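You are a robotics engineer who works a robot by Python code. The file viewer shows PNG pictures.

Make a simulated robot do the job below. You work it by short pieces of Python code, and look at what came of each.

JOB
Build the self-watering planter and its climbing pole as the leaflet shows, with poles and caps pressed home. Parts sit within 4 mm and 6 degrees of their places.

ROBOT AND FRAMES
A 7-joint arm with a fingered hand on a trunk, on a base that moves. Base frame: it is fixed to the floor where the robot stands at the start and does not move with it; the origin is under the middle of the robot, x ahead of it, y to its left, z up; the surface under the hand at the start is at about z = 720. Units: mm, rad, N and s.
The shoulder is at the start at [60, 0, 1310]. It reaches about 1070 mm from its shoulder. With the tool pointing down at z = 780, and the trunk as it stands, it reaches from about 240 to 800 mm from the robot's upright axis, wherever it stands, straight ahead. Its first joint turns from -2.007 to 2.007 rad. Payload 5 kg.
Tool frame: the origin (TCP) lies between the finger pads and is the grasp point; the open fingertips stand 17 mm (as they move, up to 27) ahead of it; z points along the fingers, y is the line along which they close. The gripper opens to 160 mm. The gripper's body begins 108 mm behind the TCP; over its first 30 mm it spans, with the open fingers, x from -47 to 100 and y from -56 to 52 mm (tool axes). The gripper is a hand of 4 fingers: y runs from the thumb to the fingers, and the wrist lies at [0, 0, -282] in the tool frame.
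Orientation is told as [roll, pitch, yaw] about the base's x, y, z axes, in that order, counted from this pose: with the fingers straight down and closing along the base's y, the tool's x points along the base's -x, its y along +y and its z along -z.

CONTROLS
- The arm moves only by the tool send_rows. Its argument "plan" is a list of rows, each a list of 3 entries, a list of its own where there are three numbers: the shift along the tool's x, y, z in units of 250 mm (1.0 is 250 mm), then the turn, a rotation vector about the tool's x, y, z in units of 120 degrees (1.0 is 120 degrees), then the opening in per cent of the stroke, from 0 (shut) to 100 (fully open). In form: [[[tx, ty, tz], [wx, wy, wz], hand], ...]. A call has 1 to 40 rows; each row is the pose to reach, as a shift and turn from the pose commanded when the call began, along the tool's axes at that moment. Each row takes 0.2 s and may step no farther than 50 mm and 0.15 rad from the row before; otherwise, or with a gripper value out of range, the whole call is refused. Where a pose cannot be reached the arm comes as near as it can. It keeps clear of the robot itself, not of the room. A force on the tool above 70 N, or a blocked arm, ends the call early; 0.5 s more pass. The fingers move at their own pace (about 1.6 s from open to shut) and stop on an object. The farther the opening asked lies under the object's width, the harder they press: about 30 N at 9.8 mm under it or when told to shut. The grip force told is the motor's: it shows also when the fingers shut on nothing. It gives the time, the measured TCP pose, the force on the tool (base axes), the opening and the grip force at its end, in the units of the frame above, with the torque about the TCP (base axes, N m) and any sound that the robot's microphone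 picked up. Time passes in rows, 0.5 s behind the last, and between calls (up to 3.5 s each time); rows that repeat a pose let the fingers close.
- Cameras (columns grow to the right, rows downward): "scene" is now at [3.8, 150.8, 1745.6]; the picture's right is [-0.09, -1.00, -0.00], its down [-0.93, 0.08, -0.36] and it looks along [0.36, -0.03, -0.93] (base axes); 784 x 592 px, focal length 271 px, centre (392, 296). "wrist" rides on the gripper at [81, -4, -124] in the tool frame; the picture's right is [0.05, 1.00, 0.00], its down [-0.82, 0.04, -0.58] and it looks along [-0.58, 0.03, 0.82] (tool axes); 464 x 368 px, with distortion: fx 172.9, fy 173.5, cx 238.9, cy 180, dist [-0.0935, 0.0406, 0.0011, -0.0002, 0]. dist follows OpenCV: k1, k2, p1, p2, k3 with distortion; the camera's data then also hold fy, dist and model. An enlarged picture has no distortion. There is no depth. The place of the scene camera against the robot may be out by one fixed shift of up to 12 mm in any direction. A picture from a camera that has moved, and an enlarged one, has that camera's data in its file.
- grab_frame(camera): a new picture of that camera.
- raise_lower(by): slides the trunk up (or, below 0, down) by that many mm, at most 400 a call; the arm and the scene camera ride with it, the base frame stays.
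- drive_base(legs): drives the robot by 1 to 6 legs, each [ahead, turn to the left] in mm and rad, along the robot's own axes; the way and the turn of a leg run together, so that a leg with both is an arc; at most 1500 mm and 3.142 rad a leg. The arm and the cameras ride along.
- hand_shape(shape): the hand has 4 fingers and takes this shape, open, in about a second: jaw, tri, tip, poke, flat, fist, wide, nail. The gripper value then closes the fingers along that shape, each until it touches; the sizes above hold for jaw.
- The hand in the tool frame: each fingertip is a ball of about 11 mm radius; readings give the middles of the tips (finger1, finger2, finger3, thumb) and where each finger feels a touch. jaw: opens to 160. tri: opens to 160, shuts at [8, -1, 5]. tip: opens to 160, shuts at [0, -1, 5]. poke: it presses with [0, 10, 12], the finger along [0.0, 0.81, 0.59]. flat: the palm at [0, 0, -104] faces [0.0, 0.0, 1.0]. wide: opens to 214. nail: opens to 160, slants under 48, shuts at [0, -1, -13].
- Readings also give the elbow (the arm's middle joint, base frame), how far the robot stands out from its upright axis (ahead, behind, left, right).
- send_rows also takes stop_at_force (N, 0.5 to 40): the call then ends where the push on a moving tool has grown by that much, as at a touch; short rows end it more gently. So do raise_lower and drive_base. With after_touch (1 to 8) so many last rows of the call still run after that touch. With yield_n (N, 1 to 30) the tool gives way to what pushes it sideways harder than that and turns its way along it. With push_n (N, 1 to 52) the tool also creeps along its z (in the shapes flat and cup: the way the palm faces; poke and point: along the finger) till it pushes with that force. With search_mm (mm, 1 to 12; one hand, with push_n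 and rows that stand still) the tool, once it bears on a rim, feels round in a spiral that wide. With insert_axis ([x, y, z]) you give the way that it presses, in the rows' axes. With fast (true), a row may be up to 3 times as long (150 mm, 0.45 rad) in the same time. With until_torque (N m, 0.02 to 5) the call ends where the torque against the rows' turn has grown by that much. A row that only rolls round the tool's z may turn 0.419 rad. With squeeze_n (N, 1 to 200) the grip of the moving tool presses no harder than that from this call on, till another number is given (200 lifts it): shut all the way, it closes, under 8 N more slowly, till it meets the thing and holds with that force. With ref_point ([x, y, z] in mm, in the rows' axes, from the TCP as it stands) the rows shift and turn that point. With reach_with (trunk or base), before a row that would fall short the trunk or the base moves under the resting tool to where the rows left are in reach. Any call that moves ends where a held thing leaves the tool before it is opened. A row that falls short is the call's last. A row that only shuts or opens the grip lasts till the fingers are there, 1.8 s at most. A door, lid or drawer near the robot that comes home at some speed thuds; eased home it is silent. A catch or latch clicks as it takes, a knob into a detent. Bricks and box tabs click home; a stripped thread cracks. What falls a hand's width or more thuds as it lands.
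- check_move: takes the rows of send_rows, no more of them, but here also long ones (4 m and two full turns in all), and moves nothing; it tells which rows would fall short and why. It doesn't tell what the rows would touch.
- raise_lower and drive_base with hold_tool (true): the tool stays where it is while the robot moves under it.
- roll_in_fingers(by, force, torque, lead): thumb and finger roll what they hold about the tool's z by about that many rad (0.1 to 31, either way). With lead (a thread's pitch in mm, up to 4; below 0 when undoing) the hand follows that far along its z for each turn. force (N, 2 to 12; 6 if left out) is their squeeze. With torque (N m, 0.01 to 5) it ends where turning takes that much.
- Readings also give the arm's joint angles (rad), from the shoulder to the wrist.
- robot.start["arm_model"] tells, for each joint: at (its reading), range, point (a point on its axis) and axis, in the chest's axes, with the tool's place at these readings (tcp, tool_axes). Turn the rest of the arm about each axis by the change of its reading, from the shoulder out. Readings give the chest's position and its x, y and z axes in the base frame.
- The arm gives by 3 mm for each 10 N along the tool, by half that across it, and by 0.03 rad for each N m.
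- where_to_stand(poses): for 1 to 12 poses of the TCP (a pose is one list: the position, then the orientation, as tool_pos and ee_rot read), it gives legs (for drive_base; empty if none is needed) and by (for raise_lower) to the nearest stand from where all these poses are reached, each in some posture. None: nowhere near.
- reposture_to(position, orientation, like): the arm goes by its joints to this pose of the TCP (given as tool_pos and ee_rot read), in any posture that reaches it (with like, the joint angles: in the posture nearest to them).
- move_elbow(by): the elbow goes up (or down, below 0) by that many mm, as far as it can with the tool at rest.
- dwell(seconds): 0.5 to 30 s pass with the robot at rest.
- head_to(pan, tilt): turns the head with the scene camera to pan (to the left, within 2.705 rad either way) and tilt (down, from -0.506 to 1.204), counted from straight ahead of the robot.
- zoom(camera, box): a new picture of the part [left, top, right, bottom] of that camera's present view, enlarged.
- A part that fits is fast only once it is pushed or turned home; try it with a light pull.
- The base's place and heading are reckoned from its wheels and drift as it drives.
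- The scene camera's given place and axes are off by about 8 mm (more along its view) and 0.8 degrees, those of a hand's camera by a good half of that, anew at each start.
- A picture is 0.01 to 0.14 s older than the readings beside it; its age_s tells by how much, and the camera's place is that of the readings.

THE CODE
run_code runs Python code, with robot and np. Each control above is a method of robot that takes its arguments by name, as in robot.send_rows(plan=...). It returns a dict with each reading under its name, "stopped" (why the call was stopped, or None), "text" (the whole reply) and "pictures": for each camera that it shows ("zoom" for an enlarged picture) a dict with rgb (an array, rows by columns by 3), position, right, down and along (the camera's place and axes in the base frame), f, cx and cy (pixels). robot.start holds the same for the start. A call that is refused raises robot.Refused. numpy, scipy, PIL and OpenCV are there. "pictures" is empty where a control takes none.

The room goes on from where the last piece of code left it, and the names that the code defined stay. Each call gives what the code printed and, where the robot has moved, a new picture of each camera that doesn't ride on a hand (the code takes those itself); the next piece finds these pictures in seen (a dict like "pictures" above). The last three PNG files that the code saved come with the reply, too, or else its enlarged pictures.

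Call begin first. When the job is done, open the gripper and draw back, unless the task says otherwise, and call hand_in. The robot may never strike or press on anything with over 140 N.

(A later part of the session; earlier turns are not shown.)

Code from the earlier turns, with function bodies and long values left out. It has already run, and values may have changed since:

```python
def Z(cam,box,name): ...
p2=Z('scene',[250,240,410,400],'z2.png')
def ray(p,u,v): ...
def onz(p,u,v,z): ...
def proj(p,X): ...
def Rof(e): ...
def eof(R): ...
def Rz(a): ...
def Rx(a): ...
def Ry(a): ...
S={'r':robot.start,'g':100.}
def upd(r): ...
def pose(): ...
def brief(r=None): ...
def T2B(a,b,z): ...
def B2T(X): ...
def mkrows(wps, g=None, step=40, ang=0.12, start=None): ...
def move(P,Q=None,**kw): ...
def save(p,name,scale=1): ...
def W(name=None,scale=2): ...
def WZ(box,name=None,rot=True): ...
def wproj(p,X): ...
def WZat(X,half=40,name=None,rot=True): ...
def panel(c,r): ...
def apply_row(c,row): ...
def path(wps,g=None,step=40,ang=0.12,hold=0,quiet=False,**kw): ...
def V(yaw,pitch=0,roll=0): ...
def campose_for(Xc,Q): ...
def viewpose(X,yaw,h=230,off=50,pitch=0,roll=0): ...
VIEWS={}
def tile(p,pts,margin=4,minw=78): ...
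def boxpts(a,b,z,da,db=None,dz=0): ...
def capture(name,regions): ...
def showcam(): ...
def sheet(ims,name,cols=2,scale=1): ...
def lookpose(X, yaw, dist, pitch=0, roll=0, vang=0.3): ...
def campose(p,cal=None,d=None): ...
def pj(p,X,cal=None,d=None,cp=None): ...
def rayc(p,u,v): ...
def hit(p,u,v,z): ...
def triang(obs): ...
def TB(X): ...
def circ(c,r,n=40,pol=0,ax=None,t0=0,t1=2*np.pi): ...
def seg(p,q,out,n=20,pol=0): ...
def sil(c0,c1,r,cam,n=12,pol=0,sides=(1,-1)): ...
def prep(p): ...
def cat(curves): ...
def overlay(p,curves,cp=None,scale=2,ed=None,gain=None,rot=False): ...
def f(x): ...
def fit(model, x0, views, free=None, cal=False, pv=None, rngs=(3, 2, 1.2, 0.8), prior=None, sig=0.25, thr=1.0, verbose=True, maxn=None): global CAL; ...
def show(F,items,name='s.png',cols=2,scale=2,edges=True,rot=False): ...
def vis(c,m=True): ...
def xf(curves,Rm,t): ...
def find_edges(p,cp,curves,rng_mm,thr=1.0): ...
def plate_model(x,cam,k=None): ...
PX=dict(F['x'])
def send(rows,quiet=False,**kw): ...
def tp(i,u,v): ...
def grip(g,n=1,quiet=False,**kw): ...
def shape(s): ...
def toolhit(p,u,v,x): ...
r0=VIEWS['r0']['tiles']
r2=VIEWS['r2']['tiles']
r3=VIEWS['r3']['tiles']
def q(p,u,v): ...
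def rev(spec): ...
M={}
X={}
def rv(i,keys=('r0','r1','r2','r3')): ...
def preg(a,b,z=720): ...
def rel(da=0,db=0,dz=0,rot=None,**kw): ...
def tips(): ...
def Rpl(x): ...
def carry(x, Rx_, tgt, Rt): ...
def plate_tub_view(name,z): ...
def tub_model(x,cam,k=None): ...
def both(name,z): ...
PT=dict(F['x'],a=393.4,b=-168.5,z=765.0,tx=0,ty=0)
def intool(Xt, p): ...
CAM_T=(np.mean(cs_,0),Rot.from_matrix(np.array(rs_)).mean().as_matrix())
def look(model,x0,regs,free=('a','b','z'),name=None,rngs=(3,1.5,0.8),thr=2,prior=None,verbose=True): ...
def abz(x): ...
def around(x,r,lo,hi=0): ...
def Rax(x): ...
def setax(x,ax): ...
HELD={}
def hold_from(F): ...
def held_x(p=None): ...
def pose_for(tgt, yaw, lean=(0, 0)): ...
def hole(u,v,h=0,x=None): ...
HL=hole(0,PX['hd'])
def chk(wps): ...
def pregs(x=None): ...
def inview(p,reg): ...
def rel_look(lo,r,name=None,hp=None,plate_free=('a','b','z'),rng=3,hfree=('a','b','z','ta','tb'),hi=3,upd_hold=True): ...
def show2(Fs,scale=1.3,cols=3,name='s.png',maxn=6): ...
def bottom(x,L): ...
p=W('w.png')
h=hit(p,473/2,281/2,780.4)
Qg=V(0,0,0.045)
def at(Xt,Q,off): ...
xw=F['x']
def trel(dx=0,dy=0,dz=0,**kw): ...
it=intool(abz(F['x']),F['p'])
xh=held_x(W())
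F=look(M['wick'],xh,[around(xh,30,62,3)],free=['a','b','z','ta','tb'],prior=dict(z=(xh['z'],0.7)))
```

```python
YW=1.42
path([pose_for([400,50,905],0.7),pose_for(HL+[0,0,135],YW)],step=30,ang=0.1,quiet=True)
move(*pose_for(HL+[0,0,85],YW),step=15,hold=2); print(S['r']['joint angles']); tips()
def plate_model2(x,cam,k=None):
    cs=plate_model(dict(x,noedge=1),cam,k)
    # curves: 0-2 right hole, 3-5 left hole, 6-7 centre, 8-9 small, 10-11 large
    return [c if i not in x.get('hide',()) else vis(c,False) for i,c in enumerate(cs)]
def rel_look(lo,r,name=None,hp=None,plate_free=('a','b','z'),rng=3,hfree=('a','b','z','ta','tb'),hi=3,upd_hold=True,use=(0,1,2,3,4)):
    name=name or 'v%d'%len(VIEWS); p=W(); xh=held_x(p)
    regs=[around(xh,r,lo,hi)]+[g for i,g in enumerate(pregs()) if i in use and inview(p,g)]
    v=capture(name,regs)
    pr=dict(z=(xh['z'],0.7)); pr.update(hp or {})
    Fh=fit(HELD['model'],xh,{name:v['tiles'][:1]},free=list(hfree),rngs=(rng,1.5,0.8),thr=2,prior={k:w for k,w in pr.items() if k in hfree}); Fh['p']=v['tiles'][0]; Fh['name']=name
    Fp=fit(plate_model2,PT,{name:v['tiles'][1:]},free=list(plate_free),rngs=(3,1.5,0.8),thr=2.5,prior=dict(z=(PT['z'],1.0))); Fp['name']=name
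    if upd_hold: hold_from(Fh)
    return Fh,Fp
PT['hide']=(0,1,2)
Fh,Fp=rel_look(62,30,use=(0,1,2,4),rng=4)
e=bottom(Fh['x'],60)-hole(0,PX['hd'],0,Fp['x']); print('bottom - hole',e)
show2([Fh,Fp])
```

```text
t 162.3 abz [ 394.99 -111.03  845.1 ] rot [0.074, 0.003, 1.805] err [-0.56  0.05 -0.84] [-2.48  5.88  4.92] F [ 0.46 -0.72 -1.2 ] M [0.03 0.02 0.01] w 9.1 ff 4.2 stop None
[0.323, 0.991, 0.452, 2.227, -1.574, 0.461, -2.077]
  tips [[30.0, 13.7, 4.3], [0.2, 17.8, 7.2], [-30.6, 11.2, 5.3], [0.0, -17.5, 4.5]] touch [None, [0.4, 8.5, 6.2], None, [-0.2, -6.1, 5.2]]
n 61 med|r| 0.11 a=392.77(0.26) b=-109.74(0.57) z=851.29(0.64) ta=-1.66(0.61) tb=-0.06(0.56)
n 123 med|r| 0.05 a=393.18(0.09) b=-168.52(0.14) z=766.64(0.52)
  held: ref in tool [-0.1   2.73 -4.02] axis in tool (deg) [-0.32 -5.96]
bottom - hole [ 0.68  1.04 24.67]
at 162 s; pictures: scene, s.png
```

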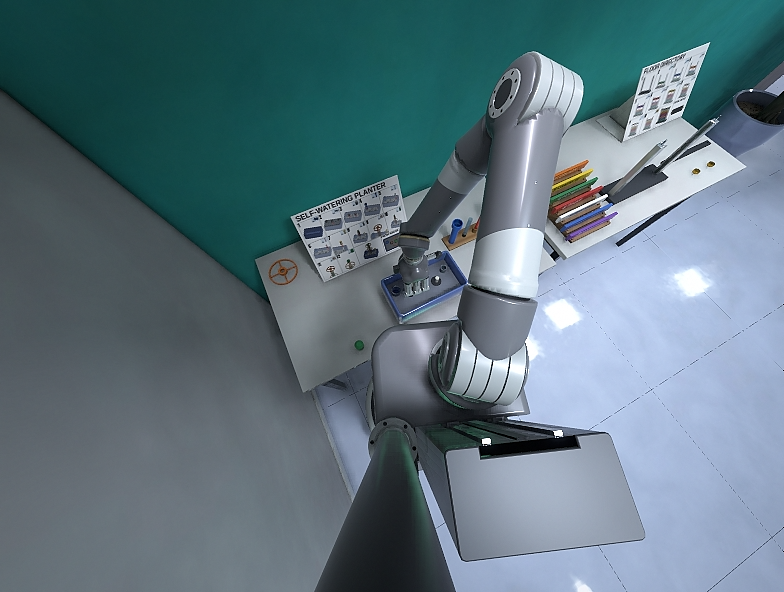

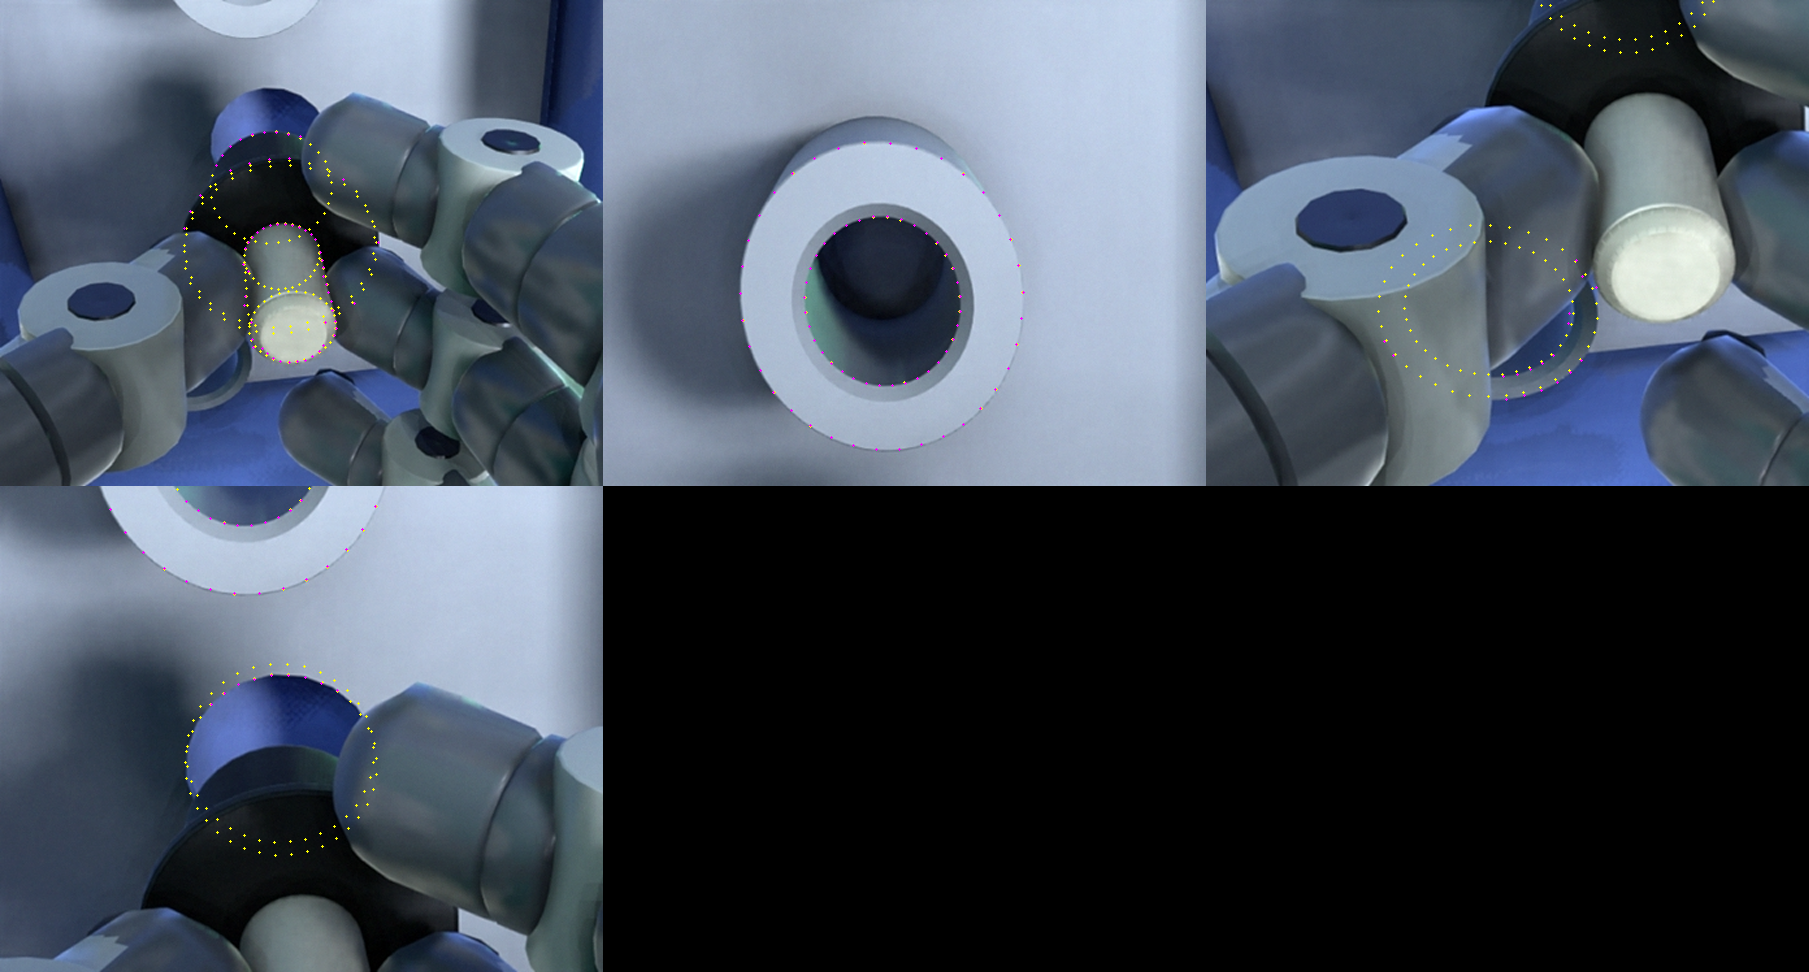

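```python
rel(-e[0],-e[1],-e[2]+14,step=6,quiet=True); rel(dz=-9,step=3,hold=2,stop_at_force=2)
Fh,Fp=rel_look(62,30,use=(0,1,4))
e=bottom(Fh['x'],60)-hole(0,PX['hd'],0,Fp['x']); print('bottom - hole',e); tips()
if np.hypot(e[0],e[1])<1.2:
    rel(-e[0]*0.7,-e[1]*0.7,-e[2]-7,step=2,hold=2,stop_at_force=2)
    HELD['model']=M['wicktop']
    Fh,Fp=rel_look(35,30,use=(0,1,4)); print('top - hole',abz(Fh['x'])-hole(0,PX['hd'],0,Fp['x']))
show2([Fh,Fp],maxn=3)
```

```text
t 164.3 abz [ 395.81 -112.22  824.8 ] rot [0.074, 0.003, 1.805] err [ 0.95 -0.07 -1.12] [-1.58  3.76  3.15] F [0.04 0.09 0.1 ] M [ 0.02 -0.02  0.01] w 9.2 ff 5.1 stop None
n 66 med|r| 0.14 a=392.70(0.25) b=-112.01(0.57) z=829.70(0.65) ta=-0.38(0.54) tb=0.08(0.60)
n 102 med|r| 0.04 a=393.78(0.10) b=-169.41(0.15) z=764.94(0.54)
  held: ref in tool [-0.08  2.09 -4.13] axis in tool (deg) [-0.14 -4.51]
bottom - hole [-1.33 -0.47  4.76]
  tips [[29.6, 14.6, 4.9], [0.3, 18.0, 6.8], [-30.2, 12.0, 4.9], [0.0, -17.5, 4.5]] touch [None, [-0.5, 9.3, 6.0], None, [0.1, -6.6, 5.2]]
at 164 s; pictures: scene, s.png
```

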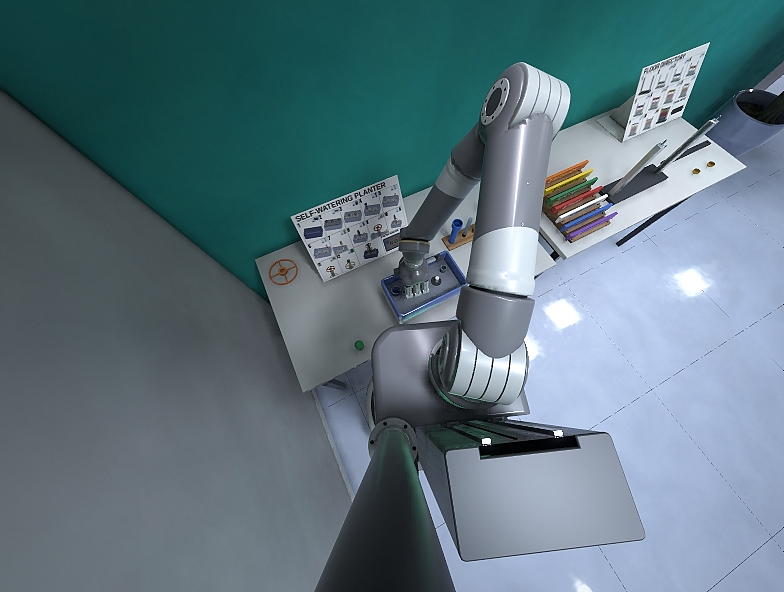

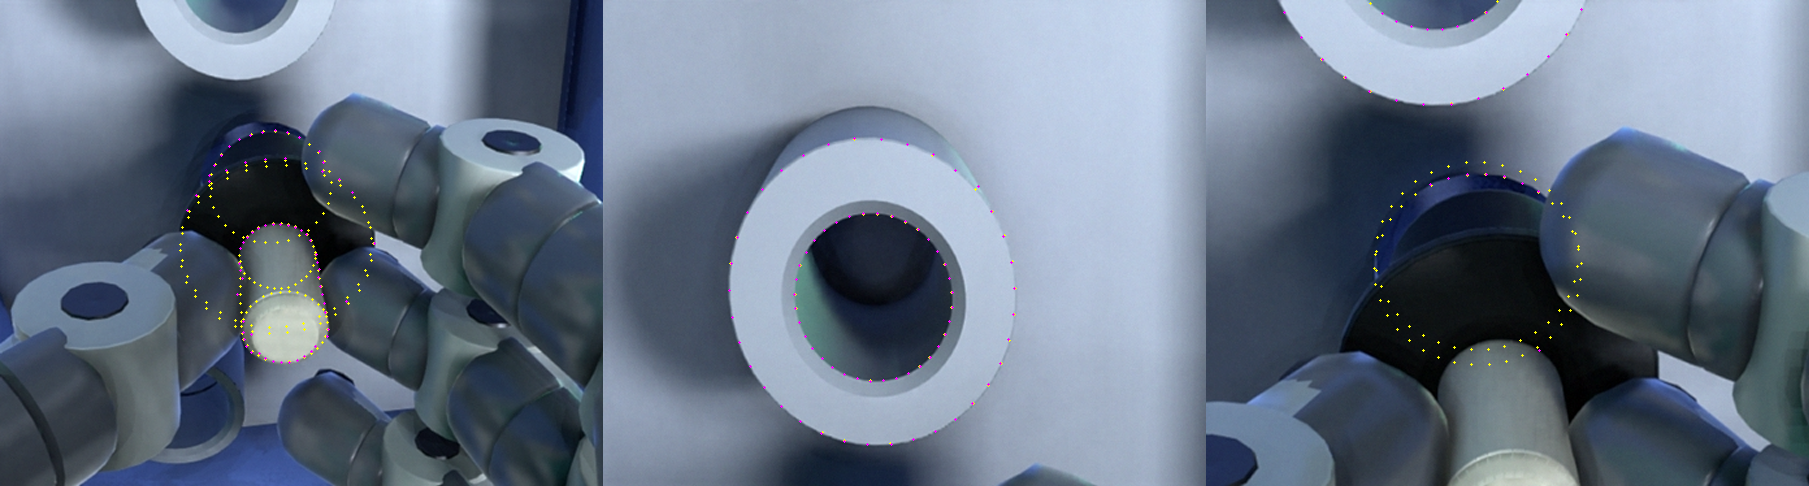

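```python
rel(1.0,0.4,-1.5,hold=1,quiet=True)
rel(0,0,-10,step=2,hold=2,stop_at_force=2)
HELD['model']=M['wicktop']
Fh,Fp=rel_look(35,30,use=(0,1,4)); e=abz(Fh['x'])-hole(0,PX['hd'],0,Fp['x']); print('top - hole',e); tips()
show2([Fh,Fp],maxn=3)
```

```text
t 166.7 abz [ 396.07 -113.19  813.3 ] rot [0.074, 0.003, 1.805] err [ 0.06 -1.26 -1.06] [-1.01  2.41  2.01] F [ 0.   -0.54 -0.3 ] M [0.01 0.03 0.02] w 8.7 ff 2.5 stop None
n 56 med|r| 0.16 a=393.49(0.31) b=-111.46(0.78) z=819.11(0.67) ta=-0.68(0.95) tb=-0.02(1.49)
n 99 med|r| 0.04 a=394.08(0.10) b=-169.25(0.16) z=765.46(0.52)
  held: ref in tool [-0.02  2.16 -4.29] axis in tool (deg) [-0.18 -4.81]
top - hole [-1.24 -0.   53.66]
  tips [[29.6, 14.6, 4.9], [0.3, 18.0, 6.8], [-29.6, 12.2, 5.8], [0.4, -16.8, 3.7]] touch [None, [0.0, 8.5, 6.2], None, [-0.1, -7.2, 5.0]]
at 167 s; pictures: scene, s.png
```

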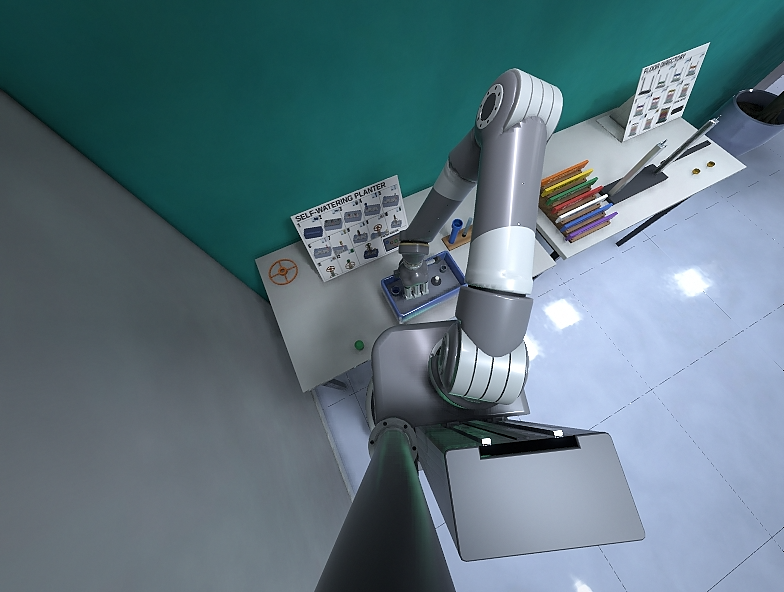

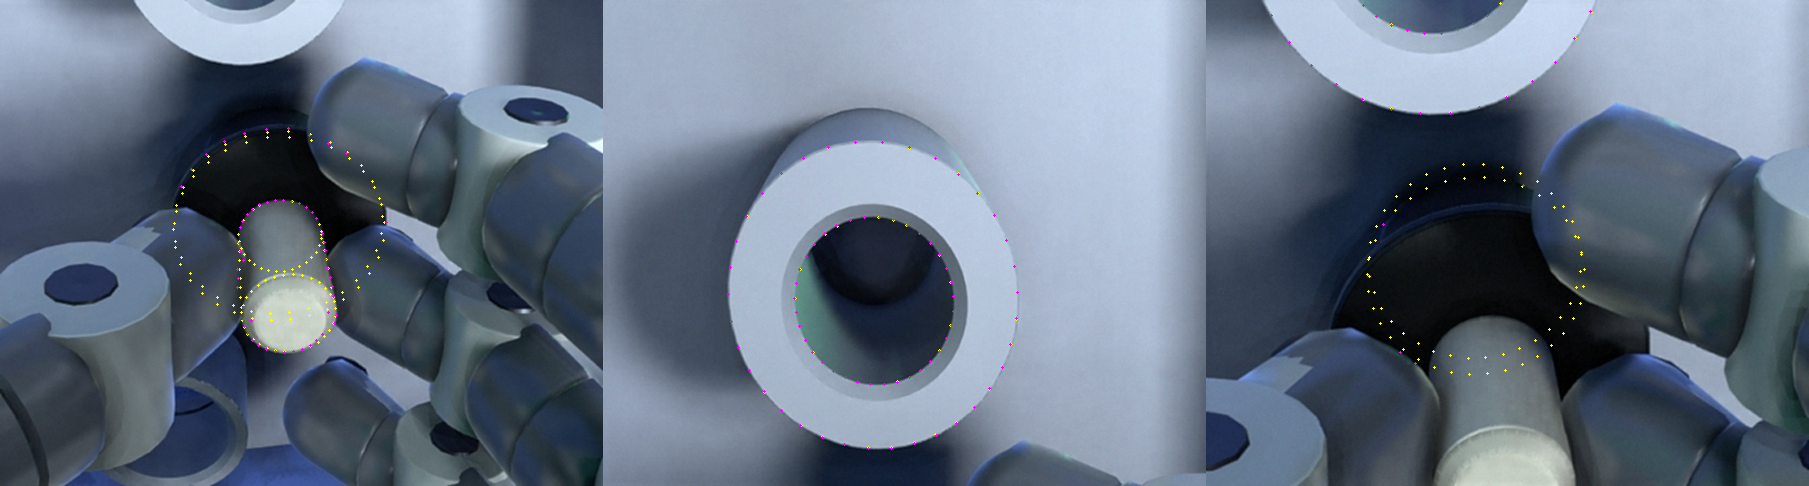

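```python
rel(0.5,0,-25,step=2.5,hold=2,stop_at_force=2); tips()
Fh,Fp=rel_look(35,30,use=(0,1,2)); e=abz(Fh['x'])-hole(0,PX['hd'],0,Fp['x']); print('top - hole',e)
if e[2]<32:
    grip(17,2); rel(dz=50,step=10,quiet=True,stop_at_force=4); rel(dz=50,step=25,quiet=True)
    move(T2B(400,-169,890),V(0),g=100,hold=1)
    v=capture('q10',preg(392,-169,760))
    PT['hide']=(0,1,2,3,4,5)
    F=fit(plate_model2,PT,{'q10':v['tiles']},free=['a','b','z','yaw'],rngs=(3,1.5,0.8),thr=2,prior=dict(z=(765,1)))
    for sg in (-1,1):
        hh=hole(0,sg*PX['hd'],0,F['x']); Fw=fit(M['wicktop'],dict(X['wick'],a=hh[0],b=hh[1],z=hh[2]+30.7,ta=0,tb=0),{'q10':v['tiles'][1:2]},free=['a','b','z'],rngs=(3,1.5,0.8),thr=2); print(abz(Fw['x'])-hh)
    sheet([overlay(t,None,scale=1.6) for t in v['tiles'][:2]],'s.png',2)
else: show2([Fh,Fp],maxn=3)
```

```text
t 169.6 abz [ 397.87 -112.18  790.6 ] rot [0.074, 0.003, 1.805] err [ 1.35 -0.    1.45] [-0.81  1.93  1.61] F [-0.8   0.43  0.1 ] M [-0.03  0.01 -0.02] w 9.2 ff 2.3 stop stopped in row 12: the force on the tool changed by as much as was asked; the commanded pose now lies on the row's line, as far along as the tool got
   >> stopped in row 12: the force on the tool changed by as much as was asked; the commanded pose now lies on the row's line, as far along as the tool got
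  tips [[30.5, 14.4, 6.3], [0.3, 18.0, 6.8], [-30.4, 13.3, 5.6], [0.4, -16.8, 3.7]] touch [None, [0.2, 9.0, 5.9], None, [-0.2, -6.4, 5.9]]
n 49 med|r| 0.08 a=393.98(0.28) b=-110.19(0.66) z=796.44(0.64) ta=-0.66(0.94) tb=2.71(1.19)
n 125 med|r| 0.04 a=393.09(0.09) b=-170.11(0.13) z=766.29(0.20)
  held: ref in tool [-1.99  2.73 -4.31] axis in tool (deg) [ 2.48 -5.32]
top - hole [ 0.24  2.12 30.16]
t 171.0 abz [ 397.78 -112.14  790.7 ] rot [0.074, 0.003, 1.805] err [-0.09  0.04  0.1 ] [0. 0. 0.] F [-0.28  0.11  0.3 ] M [ 0.01 -0.02  0.  ] w 26.5 ff 0.0 stop None
t 177.2 abz [ 399.5 -168.5  889.8] rot [0.001, 0.001, 0.377] err [-0.5  0.5 -0.2] [ 0.56  1.3  -3.  ] F [0.09 0.5  0.4 ] M [ 0.01 -0.03  0.01] w 159.6 ff 0.0 stop None
n 432 med|r| 0.12 a=392.38(0.08) b=-169.39(0.06) z=764.94(0.14) yaw=-0.63(0.04)
n 69 med|r| 0.10 a=389.85(0.45) b=-226.94(0.36) z=800.00(1.33)
[-1.89  0.24 35.07]
n 72 med|r| 0.14 a=392.04(0.46) b=-113.09(0.34) z=799.60(1.34)
[-0.99 -1.49 34.67]
at 177 s; pictures: scene, s.png
```

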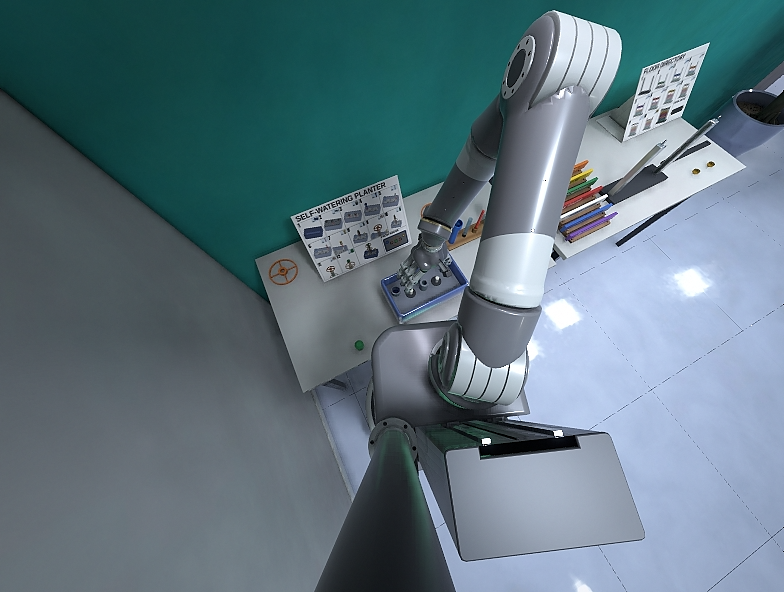

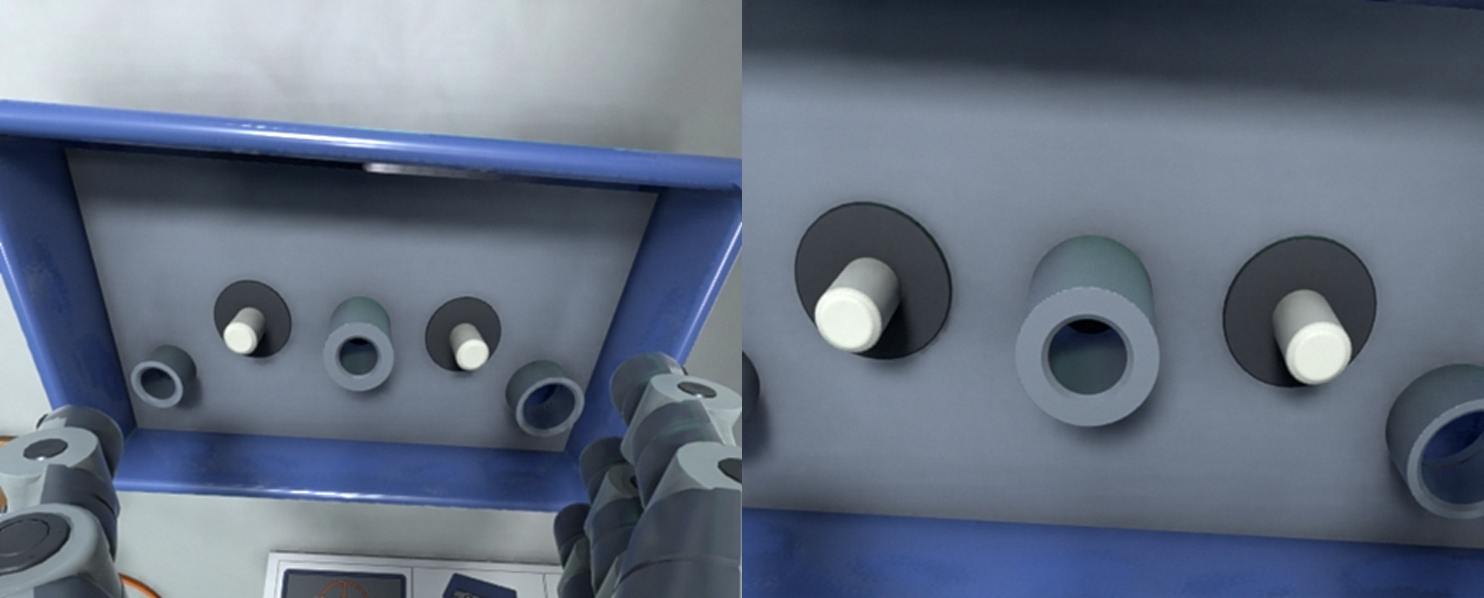

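```python
PT.update(a=393.2,b=-169.3,yaw=-0.63)
move(T2B(430,-250,960),V(-0.5),quiet=True)
shape('tri'); grip(42,1,quiet=True)
YR=-np.pi/2
path([(T2B(537,-380,960),V(YR)),(T2B(537,-404,915),V(YR))],hold=1); print(S['r']['joint angles'])
xb=dict(X['blue'],R=20.5,Ri=17.7,H=21,L=132)
v=capture('b0',[around(xb,23,132,2)])
F=fit(M['blue'],xb,{'r0':[r0[1]],'r3':[r3[1]],'r2':[r2[2]],'b0':v['tiles']},pv=(0.8,0.0012),rngs=(2,1.2,0.7),thr=2); X['blue']=dict(F['x'])
show(F,[('b0',0),('r3',0)],scale=1.6)
```

```text
t 185.1 abz [ 537.66 -403.84  915.1 ] rot [0.002, 0.001, -1.193] err [0.66 0.16 0.1 ] [ 1.67 -1.49 -2.2 ] F [-1.34  0.43 -0.8 ] M [-0.01  0.    0.03] w 67.8 ff 0.0 stop None
[0.527, 1.031, 0.34, 1.501, -0.672, 0.801, -0.567]
n 346 med|r| 0.08 a=537.27(0.62) b=-401.32(0.48) z=863.16(0.73) R=20.71(0.10) Ri=17.75(0.11) H=21.41(0.28) L=129.75(0.50) r=13.55(0.09)
at 185 s; pictures: scene, s.png
```

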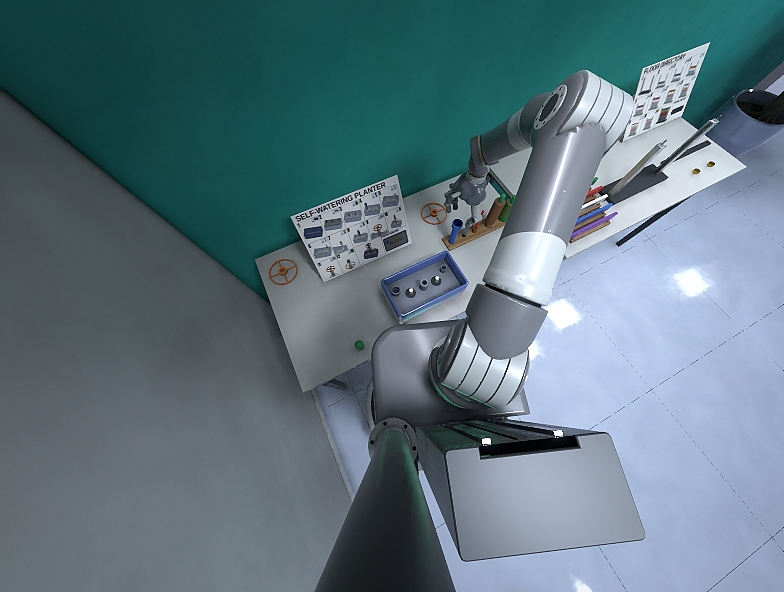

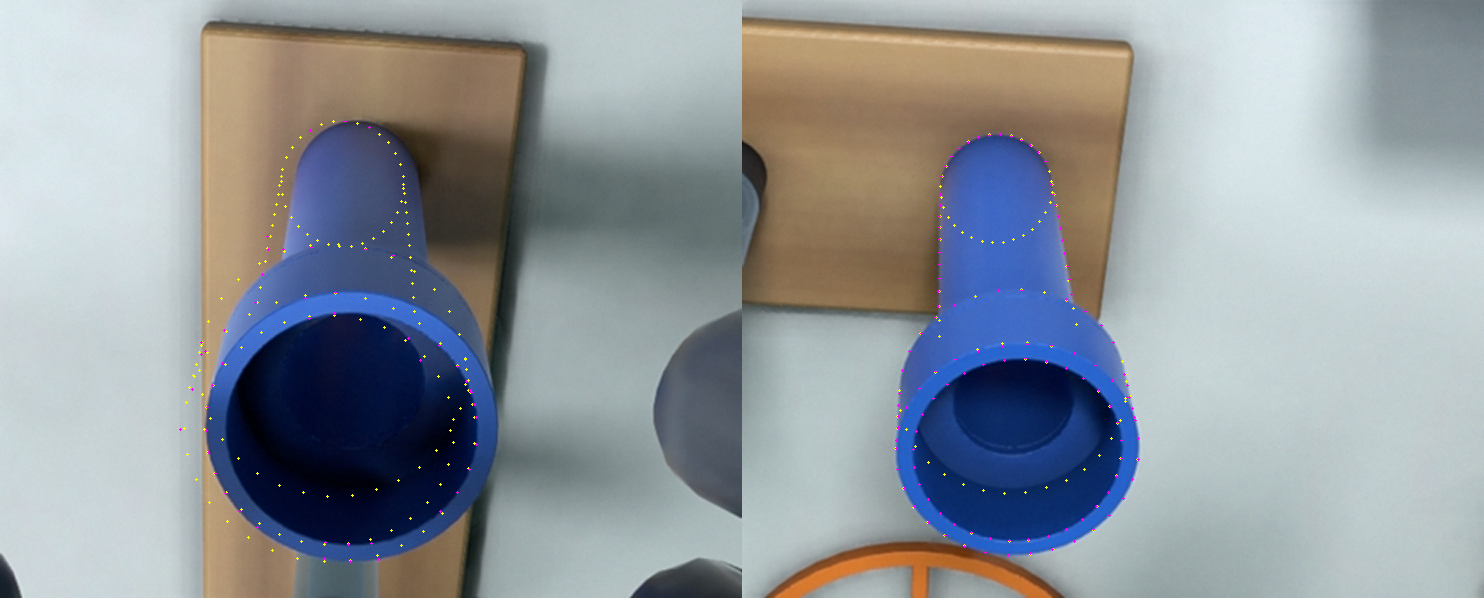

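```python
F=fit(M['blue'],dict(X['blue'],a=540,ta=0,tb=0),{'b0':v['tiles']},free=['a','b','z','ta','tb'],rngs=(4,2,1.2,0.7),thr=2,prior=dict(z=(863,1)))
print('in tool',intool(abz(F['x']),v['tiles'][0]), 'cam offset vs cmd',B2T(campose(v['tiles'][0])[0]-(S['cmd'][0]+S['cmd'][1]@CAM_T[0])))
move(T2B(538,-407,890),V(YR),hold=1)
F=look(M['blue'],F['x'],[around(F['x'],23,132,2)],free=['a','b','z','ta','tb'],rngs=(4,2,1,0.7),prior=dict(z=(863,1)))
print('in tool',intool(abz(F['x']),F['p']), 'cam offset vs cmd',B2T(campose(F['p'])[0]-(S['cmd'][0]+S['cmd'][1]@CAM_T[0])))
show2([F],cols=1,scale=1.6)
```

```text
n 113 med|r| 0.08 a=540.57(0.11) b=-400.71(0.26) z=863.89(0.56) ta=0.01(0.11) tb=0.09(0.13)
in tool [ 4.34  2.56 51.62] cam offset vs cmd [ 0.45 -1.11  0.5 ]
t 185.8 abz [ 537.42 -407.94  890.  ] rot [0.002, 0.001, -1.193] err [-0.58 -0.94  0.  ] [ 1.67 -1.49 -2.2 ] F [-0.04 -0.63 -0.5 ] M [-0.05  0.01  0.  ] w 67.8 ff 0.1 stop None
n 115 med|r| 0.07 a=540.16(0.11) b=-397.97(0.25) z=862.43(0.50) ta=0.07(0.10) tb=0.04(0.13)
in tool [ 8.38  2.68 27.19] cam offset vs cmd [-0.68  0.64 -0.28]
at 186 s; pictures: scene, s.png
```

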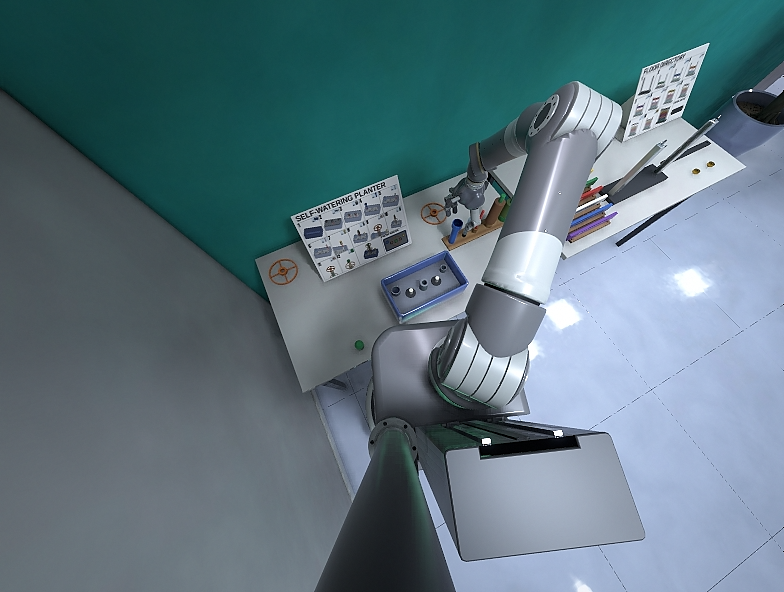

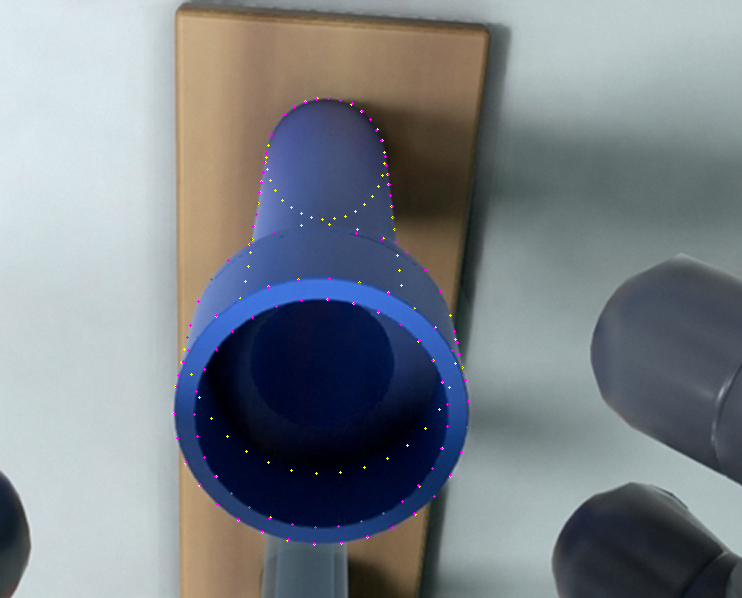

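```python
it=intool(abz(F['x']),F['p']); trel(it[0]-8,it[1]-0.5,it[2]+5.5,step=6,hold=1,stop_at_force=4)
F=look(M['blue'],F['x'],[around(F['x'],30,132,2)],free=['a','b','z','ta','tb'],rngs=(4,2,1,0.7),prior=dict(z=(863,1)))
it=intool(abz(F['x']),F['p']); print('in tool',it)
if np.linalg.norm(it-[8,0.5,-5.5])<2.5:
    grip(0,8,squeeze_n=14); tips()
    F=look(M['blue'],F['x'],[around(F['x'],30,132,2)],free=['a','b','z','ta','tb'],rngs=(4,2,1,0.7),prior=dict(z=(F['x']['z'],0.7))); hold_from(F)
show2([F],cols=1,scale=1.6)
```

```text
t 187.5 abz [ 540.91 -406.21  856.6 ] rot [0.002, 0.001, -1.193] err [ 0.84  0.59 -0.71] [ 1.34 -1.19 -1.76] F [ 0.35 -0.46 -0.1 ] M [-0.01  0.05  0.02] w 67.8 ff 0.0 stop None
n 116 med|r| 0.07 a=538.91(0.11) b=-400.31(0.26) z=863.41(0.41) ta=0.07(0.11) tb=0.07(0.14)
in tool [ 7.14 -0.83 -5.58]
t 190.8 abz [ 540.65 -406.32  856.7 ] rot [0.004, 0.001, -1.193] err [ 0.41  0.36 -0.47] [ 1.81 -2.81 -1.41] F [-0.11  0.8   0.7 ] M [0.01 0.02 0.  ] w 30.0 ff 12.1 stop None
  tips [[30.2, 16.7, 6.2], [-0.1, 27.5, 5.9], [-30.2, 105.3, -0.3], [0.2, -29.0, 3.4]] touch [[25.0, 10.7, 5.7], [1.7, 19.8, 6.6], None, [3.3, -20.1, 4.3]]
n 114 med|r| 0.09 a=540.25(0.11) b=-400.28(0.26) z=863.88(0.40) ta=1.38(0.11) tb=-0.07(0.14)
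  held: ref in tool [ 7.21  0.76 -5.89] axis in tool (deg) [ 0.04 -1.54]
at 191 s; pictures: scene, s.png
```

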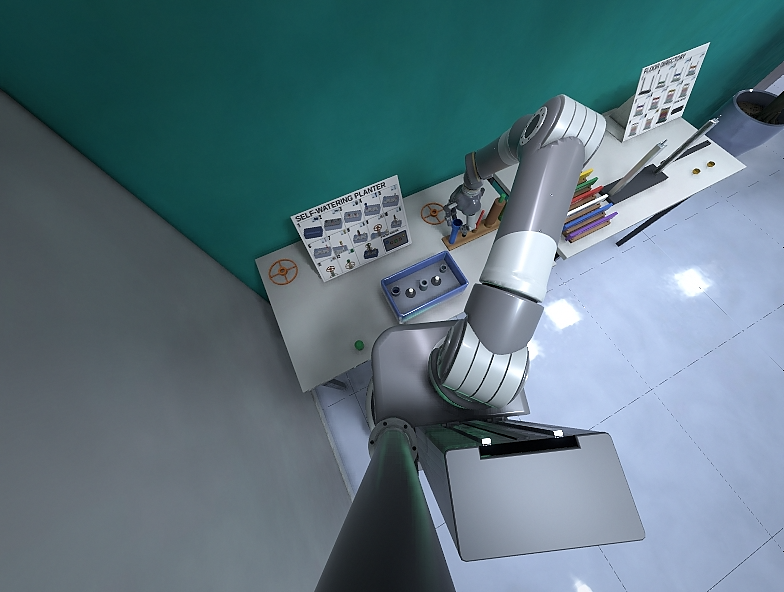

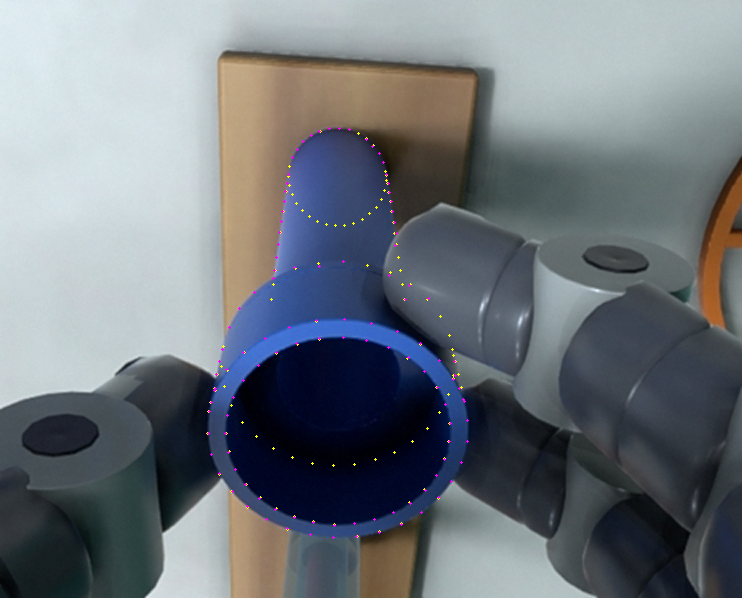

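```python
r=rel(dz=45,step=4,hold=1,stop_at_force=5); tips()
if not r['stopped']:
    rel(dz=85,step=20,hold=1)
xh=held_x(W()); F=look(M['blue'],xh,[around(xh,30,132,2)],free=['a','b','z','ta','tb'],rngs=(5,2.5,1,0.7),prior=dict(z=(xh['z'],0.7))); hold_from(F); tips()
show2([F],cols=1,scale=1.6)
```

```text
t 193.8 abz [ 540.1  -406.64  902.3 ] rot [0.002, 0.001, -1.193] err [-0.23 -0.03  0.23] [ 0.71 -0.39 -1.13] F [0.24 0.33 0.  ] M [-0.    0.02  0.01] w 28.7 ff 14.1 stop None
  tips [[30.2, 16.7, 6.2], [-0.1, 27.5, 5.9], [-29.9, 103.0, 2.6], [0.2, -29.0, 3.4]] touch [[24.0, 10.9, 5.5], [1.7, 19.8, 5.9], None, [2.8, -20.2, 4.1]]
t 195.3 abz [ 540.24 -405.73  987.1 ] rot [0.004, 0.001, -1.191] err [-0.03  0.89 -0.02] [ 1.31 -2.17  1.1 ] F [ 0.45  0.58 -0.5 ] M [0.   0.01 0.01] w 28.7 ff 13.8 stop None
n 114 med|r| 0.07 a=540.43(0.11) b=-398.81(0.25) z=992.00(0.39) ta=1.20(0.10) tb=0.56(0.12)
  held: ref in tool [ 7.45  0.71 -5.99] axis in tool (deg) [-0.58 -1.37]
  tips [[30.2, 16.7, 6.2], [-0.1, 27.5, 5.9], [-29.9, 103.0, 2.6], [0.2, -29.0, 3.4]] touch [[24.4, 11.4, 5.9], [2.3, 19.5, 6.1], None, [3.2, -19.6, 4.2]]
at 195 s; pictures: scene, s.png
```

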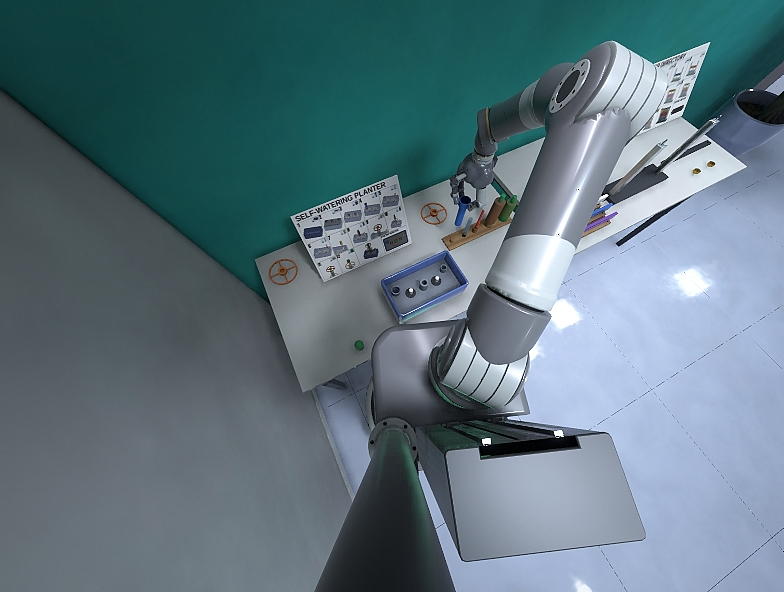

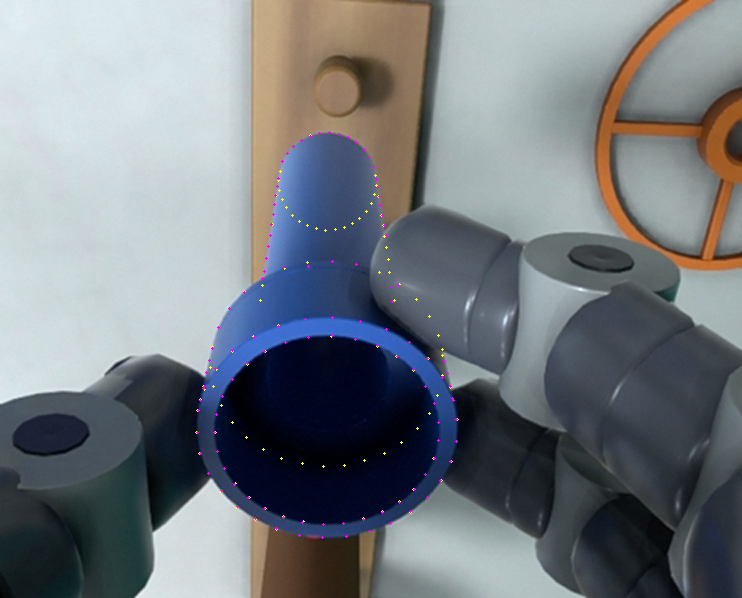

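```python
def sock(i,x=None): return hole(*[(0,0,PX['h0']),(PX['u1'],PX['v1'],PX['h1']),(PX['u2'],PX['v2'],PX['h2'])][i],x)
LB=132.5; YW=0.0
path([pose_for([470,-250,995],-0.8),pose_for(sock(2)+[0,0,LB+70],YW)],step=35,ang=0.11,quiet=True)
move(*pose_for(sock(2)+[0,0,LB+20],YW),step=15,hold=2); print(S['r']['joint angles']); tips()
Fh,Fp=rel_look(133,26,use=(0,1,2),plate_free=('a','b','z','yaw'))
e=bottom(Fh['x'],LB)-sock(2,Fp['x']); print('bottom - socket',e)
show2([Fh,Fp],cols=2,maxn=4)
```

```text
t 200.3 abz [431.72 -61.41 936.3 ] rot [0.03, 0.012, 0.38] err [0.14 1.24 0.28] [ 4.92  4.02 -0.19] F [-0.48 -0.13 -1.1 ] M [ 0.02 -0.01  0.02] w 28.7 ff 13.9 stop None
[0.236, 0.733, 0.522, 2.295, -1.127, 0.429, -0.897]
  tips [[29.5, 16.2, 5.8], [-0.1, 27.5, 5.9], [-29.9, 103.0, 2.6], [0.2, -29.0, 3.4]] touch [[24.9, 11.0, 6.1], [2.0, 19.9, 5.6], None, [2.9, -19.5, 3.6]]
n 104 med|r| 0.04 a=424.43(0.27) b=-61.11(0.11) z=942.89(0.39) ta=0.45(0.13) tb=-0.33(0.10)
n 179 med|r| 0.08 a=394.78(0.09) b=-168.50(0.13) z=766.47(0.24) yaw=-0.60(0.05)
  held: ref in tool [ 7.32  0.66 -5.86] axis in tool (deg) [-0.07 -1.35]
bottom - socket [-2.33  0.94 19.34]
at 200 s; pictures: scene, s.png
```

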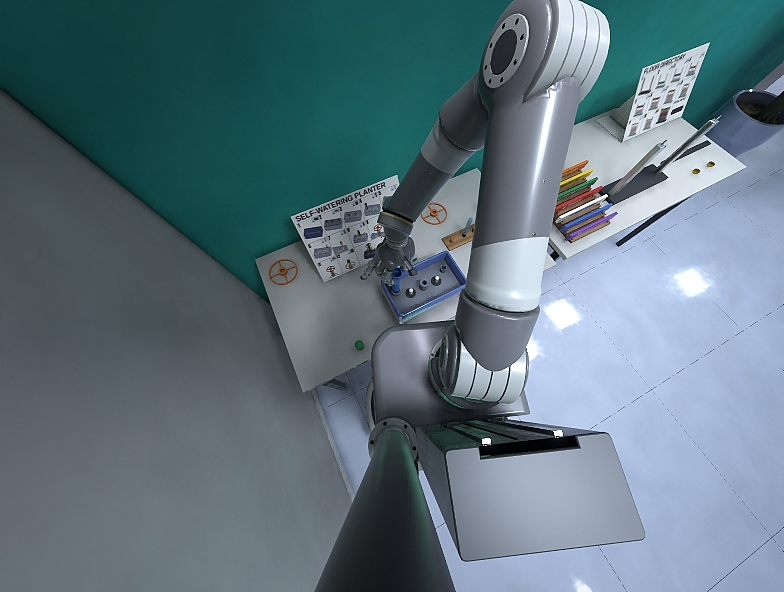

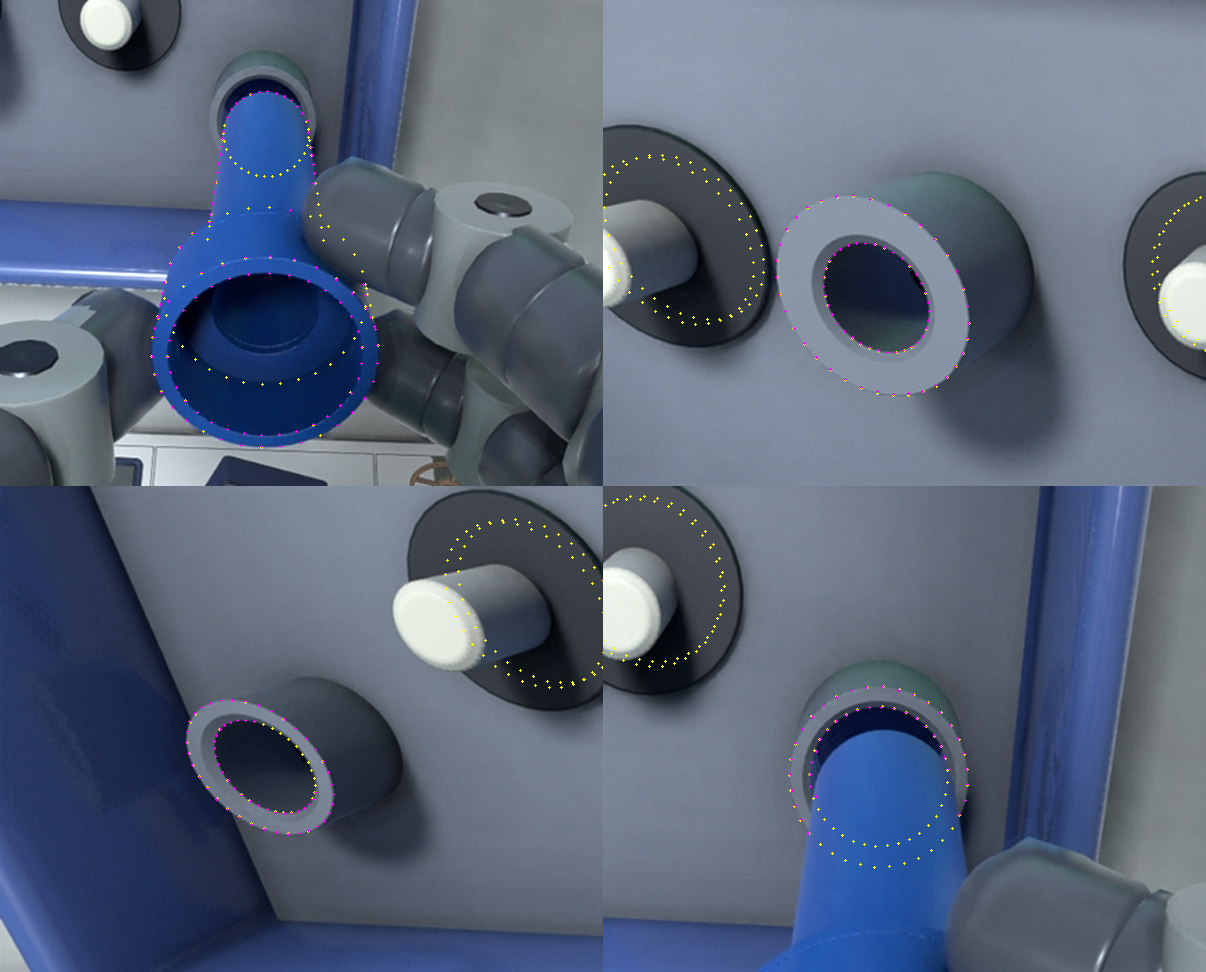

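```python
rel(-e[0],-e[1],-e[2]+12,step=6,quiet=True); rel(dz=-8,step=3,hold=2,stop_at_force=2)
Fh,Fp=rel_look(133,26,use=(0,1,2),plate_free=('a','b','z','yaw'),rng=2)
e=bottom(Fh['x'],LB)-sock(2,Fp['x']); print('bottom - socket',e)
show2([Fh,Fp],cols=2,maxn=4)
```

```text
t 202.5 abz [433.2  -63.08 922.3 ] rot [0.022, 0.014, 0.379] err [-0.61  0.09  1.59] [-5.02  1.46 -1.02] F [ 0.56  0.32 -0.6 ] M [ 0.01 -0.03  0.  ] w 28.7 ff 13.9 stop None
n 108 med|r| 0.04 a=426.76(0.26) b=-62.69(0.11) z=928.40(0.38) ta=0.69(0.13) tb=0.12(0.10)
n 173 med|r| 0.05 a=394.82(0.08) b=-169.02(0.13) z=766.80(0.23) yaw=-0.59(0.05)
  held: ref in tool [ 7.31  0.68 -5.85] axis in tool (deg) [-0.09 -1.35]
bottom - socket [-0.58 -1.18  4.52]
at 203 s; pictures: scene, s.png
```

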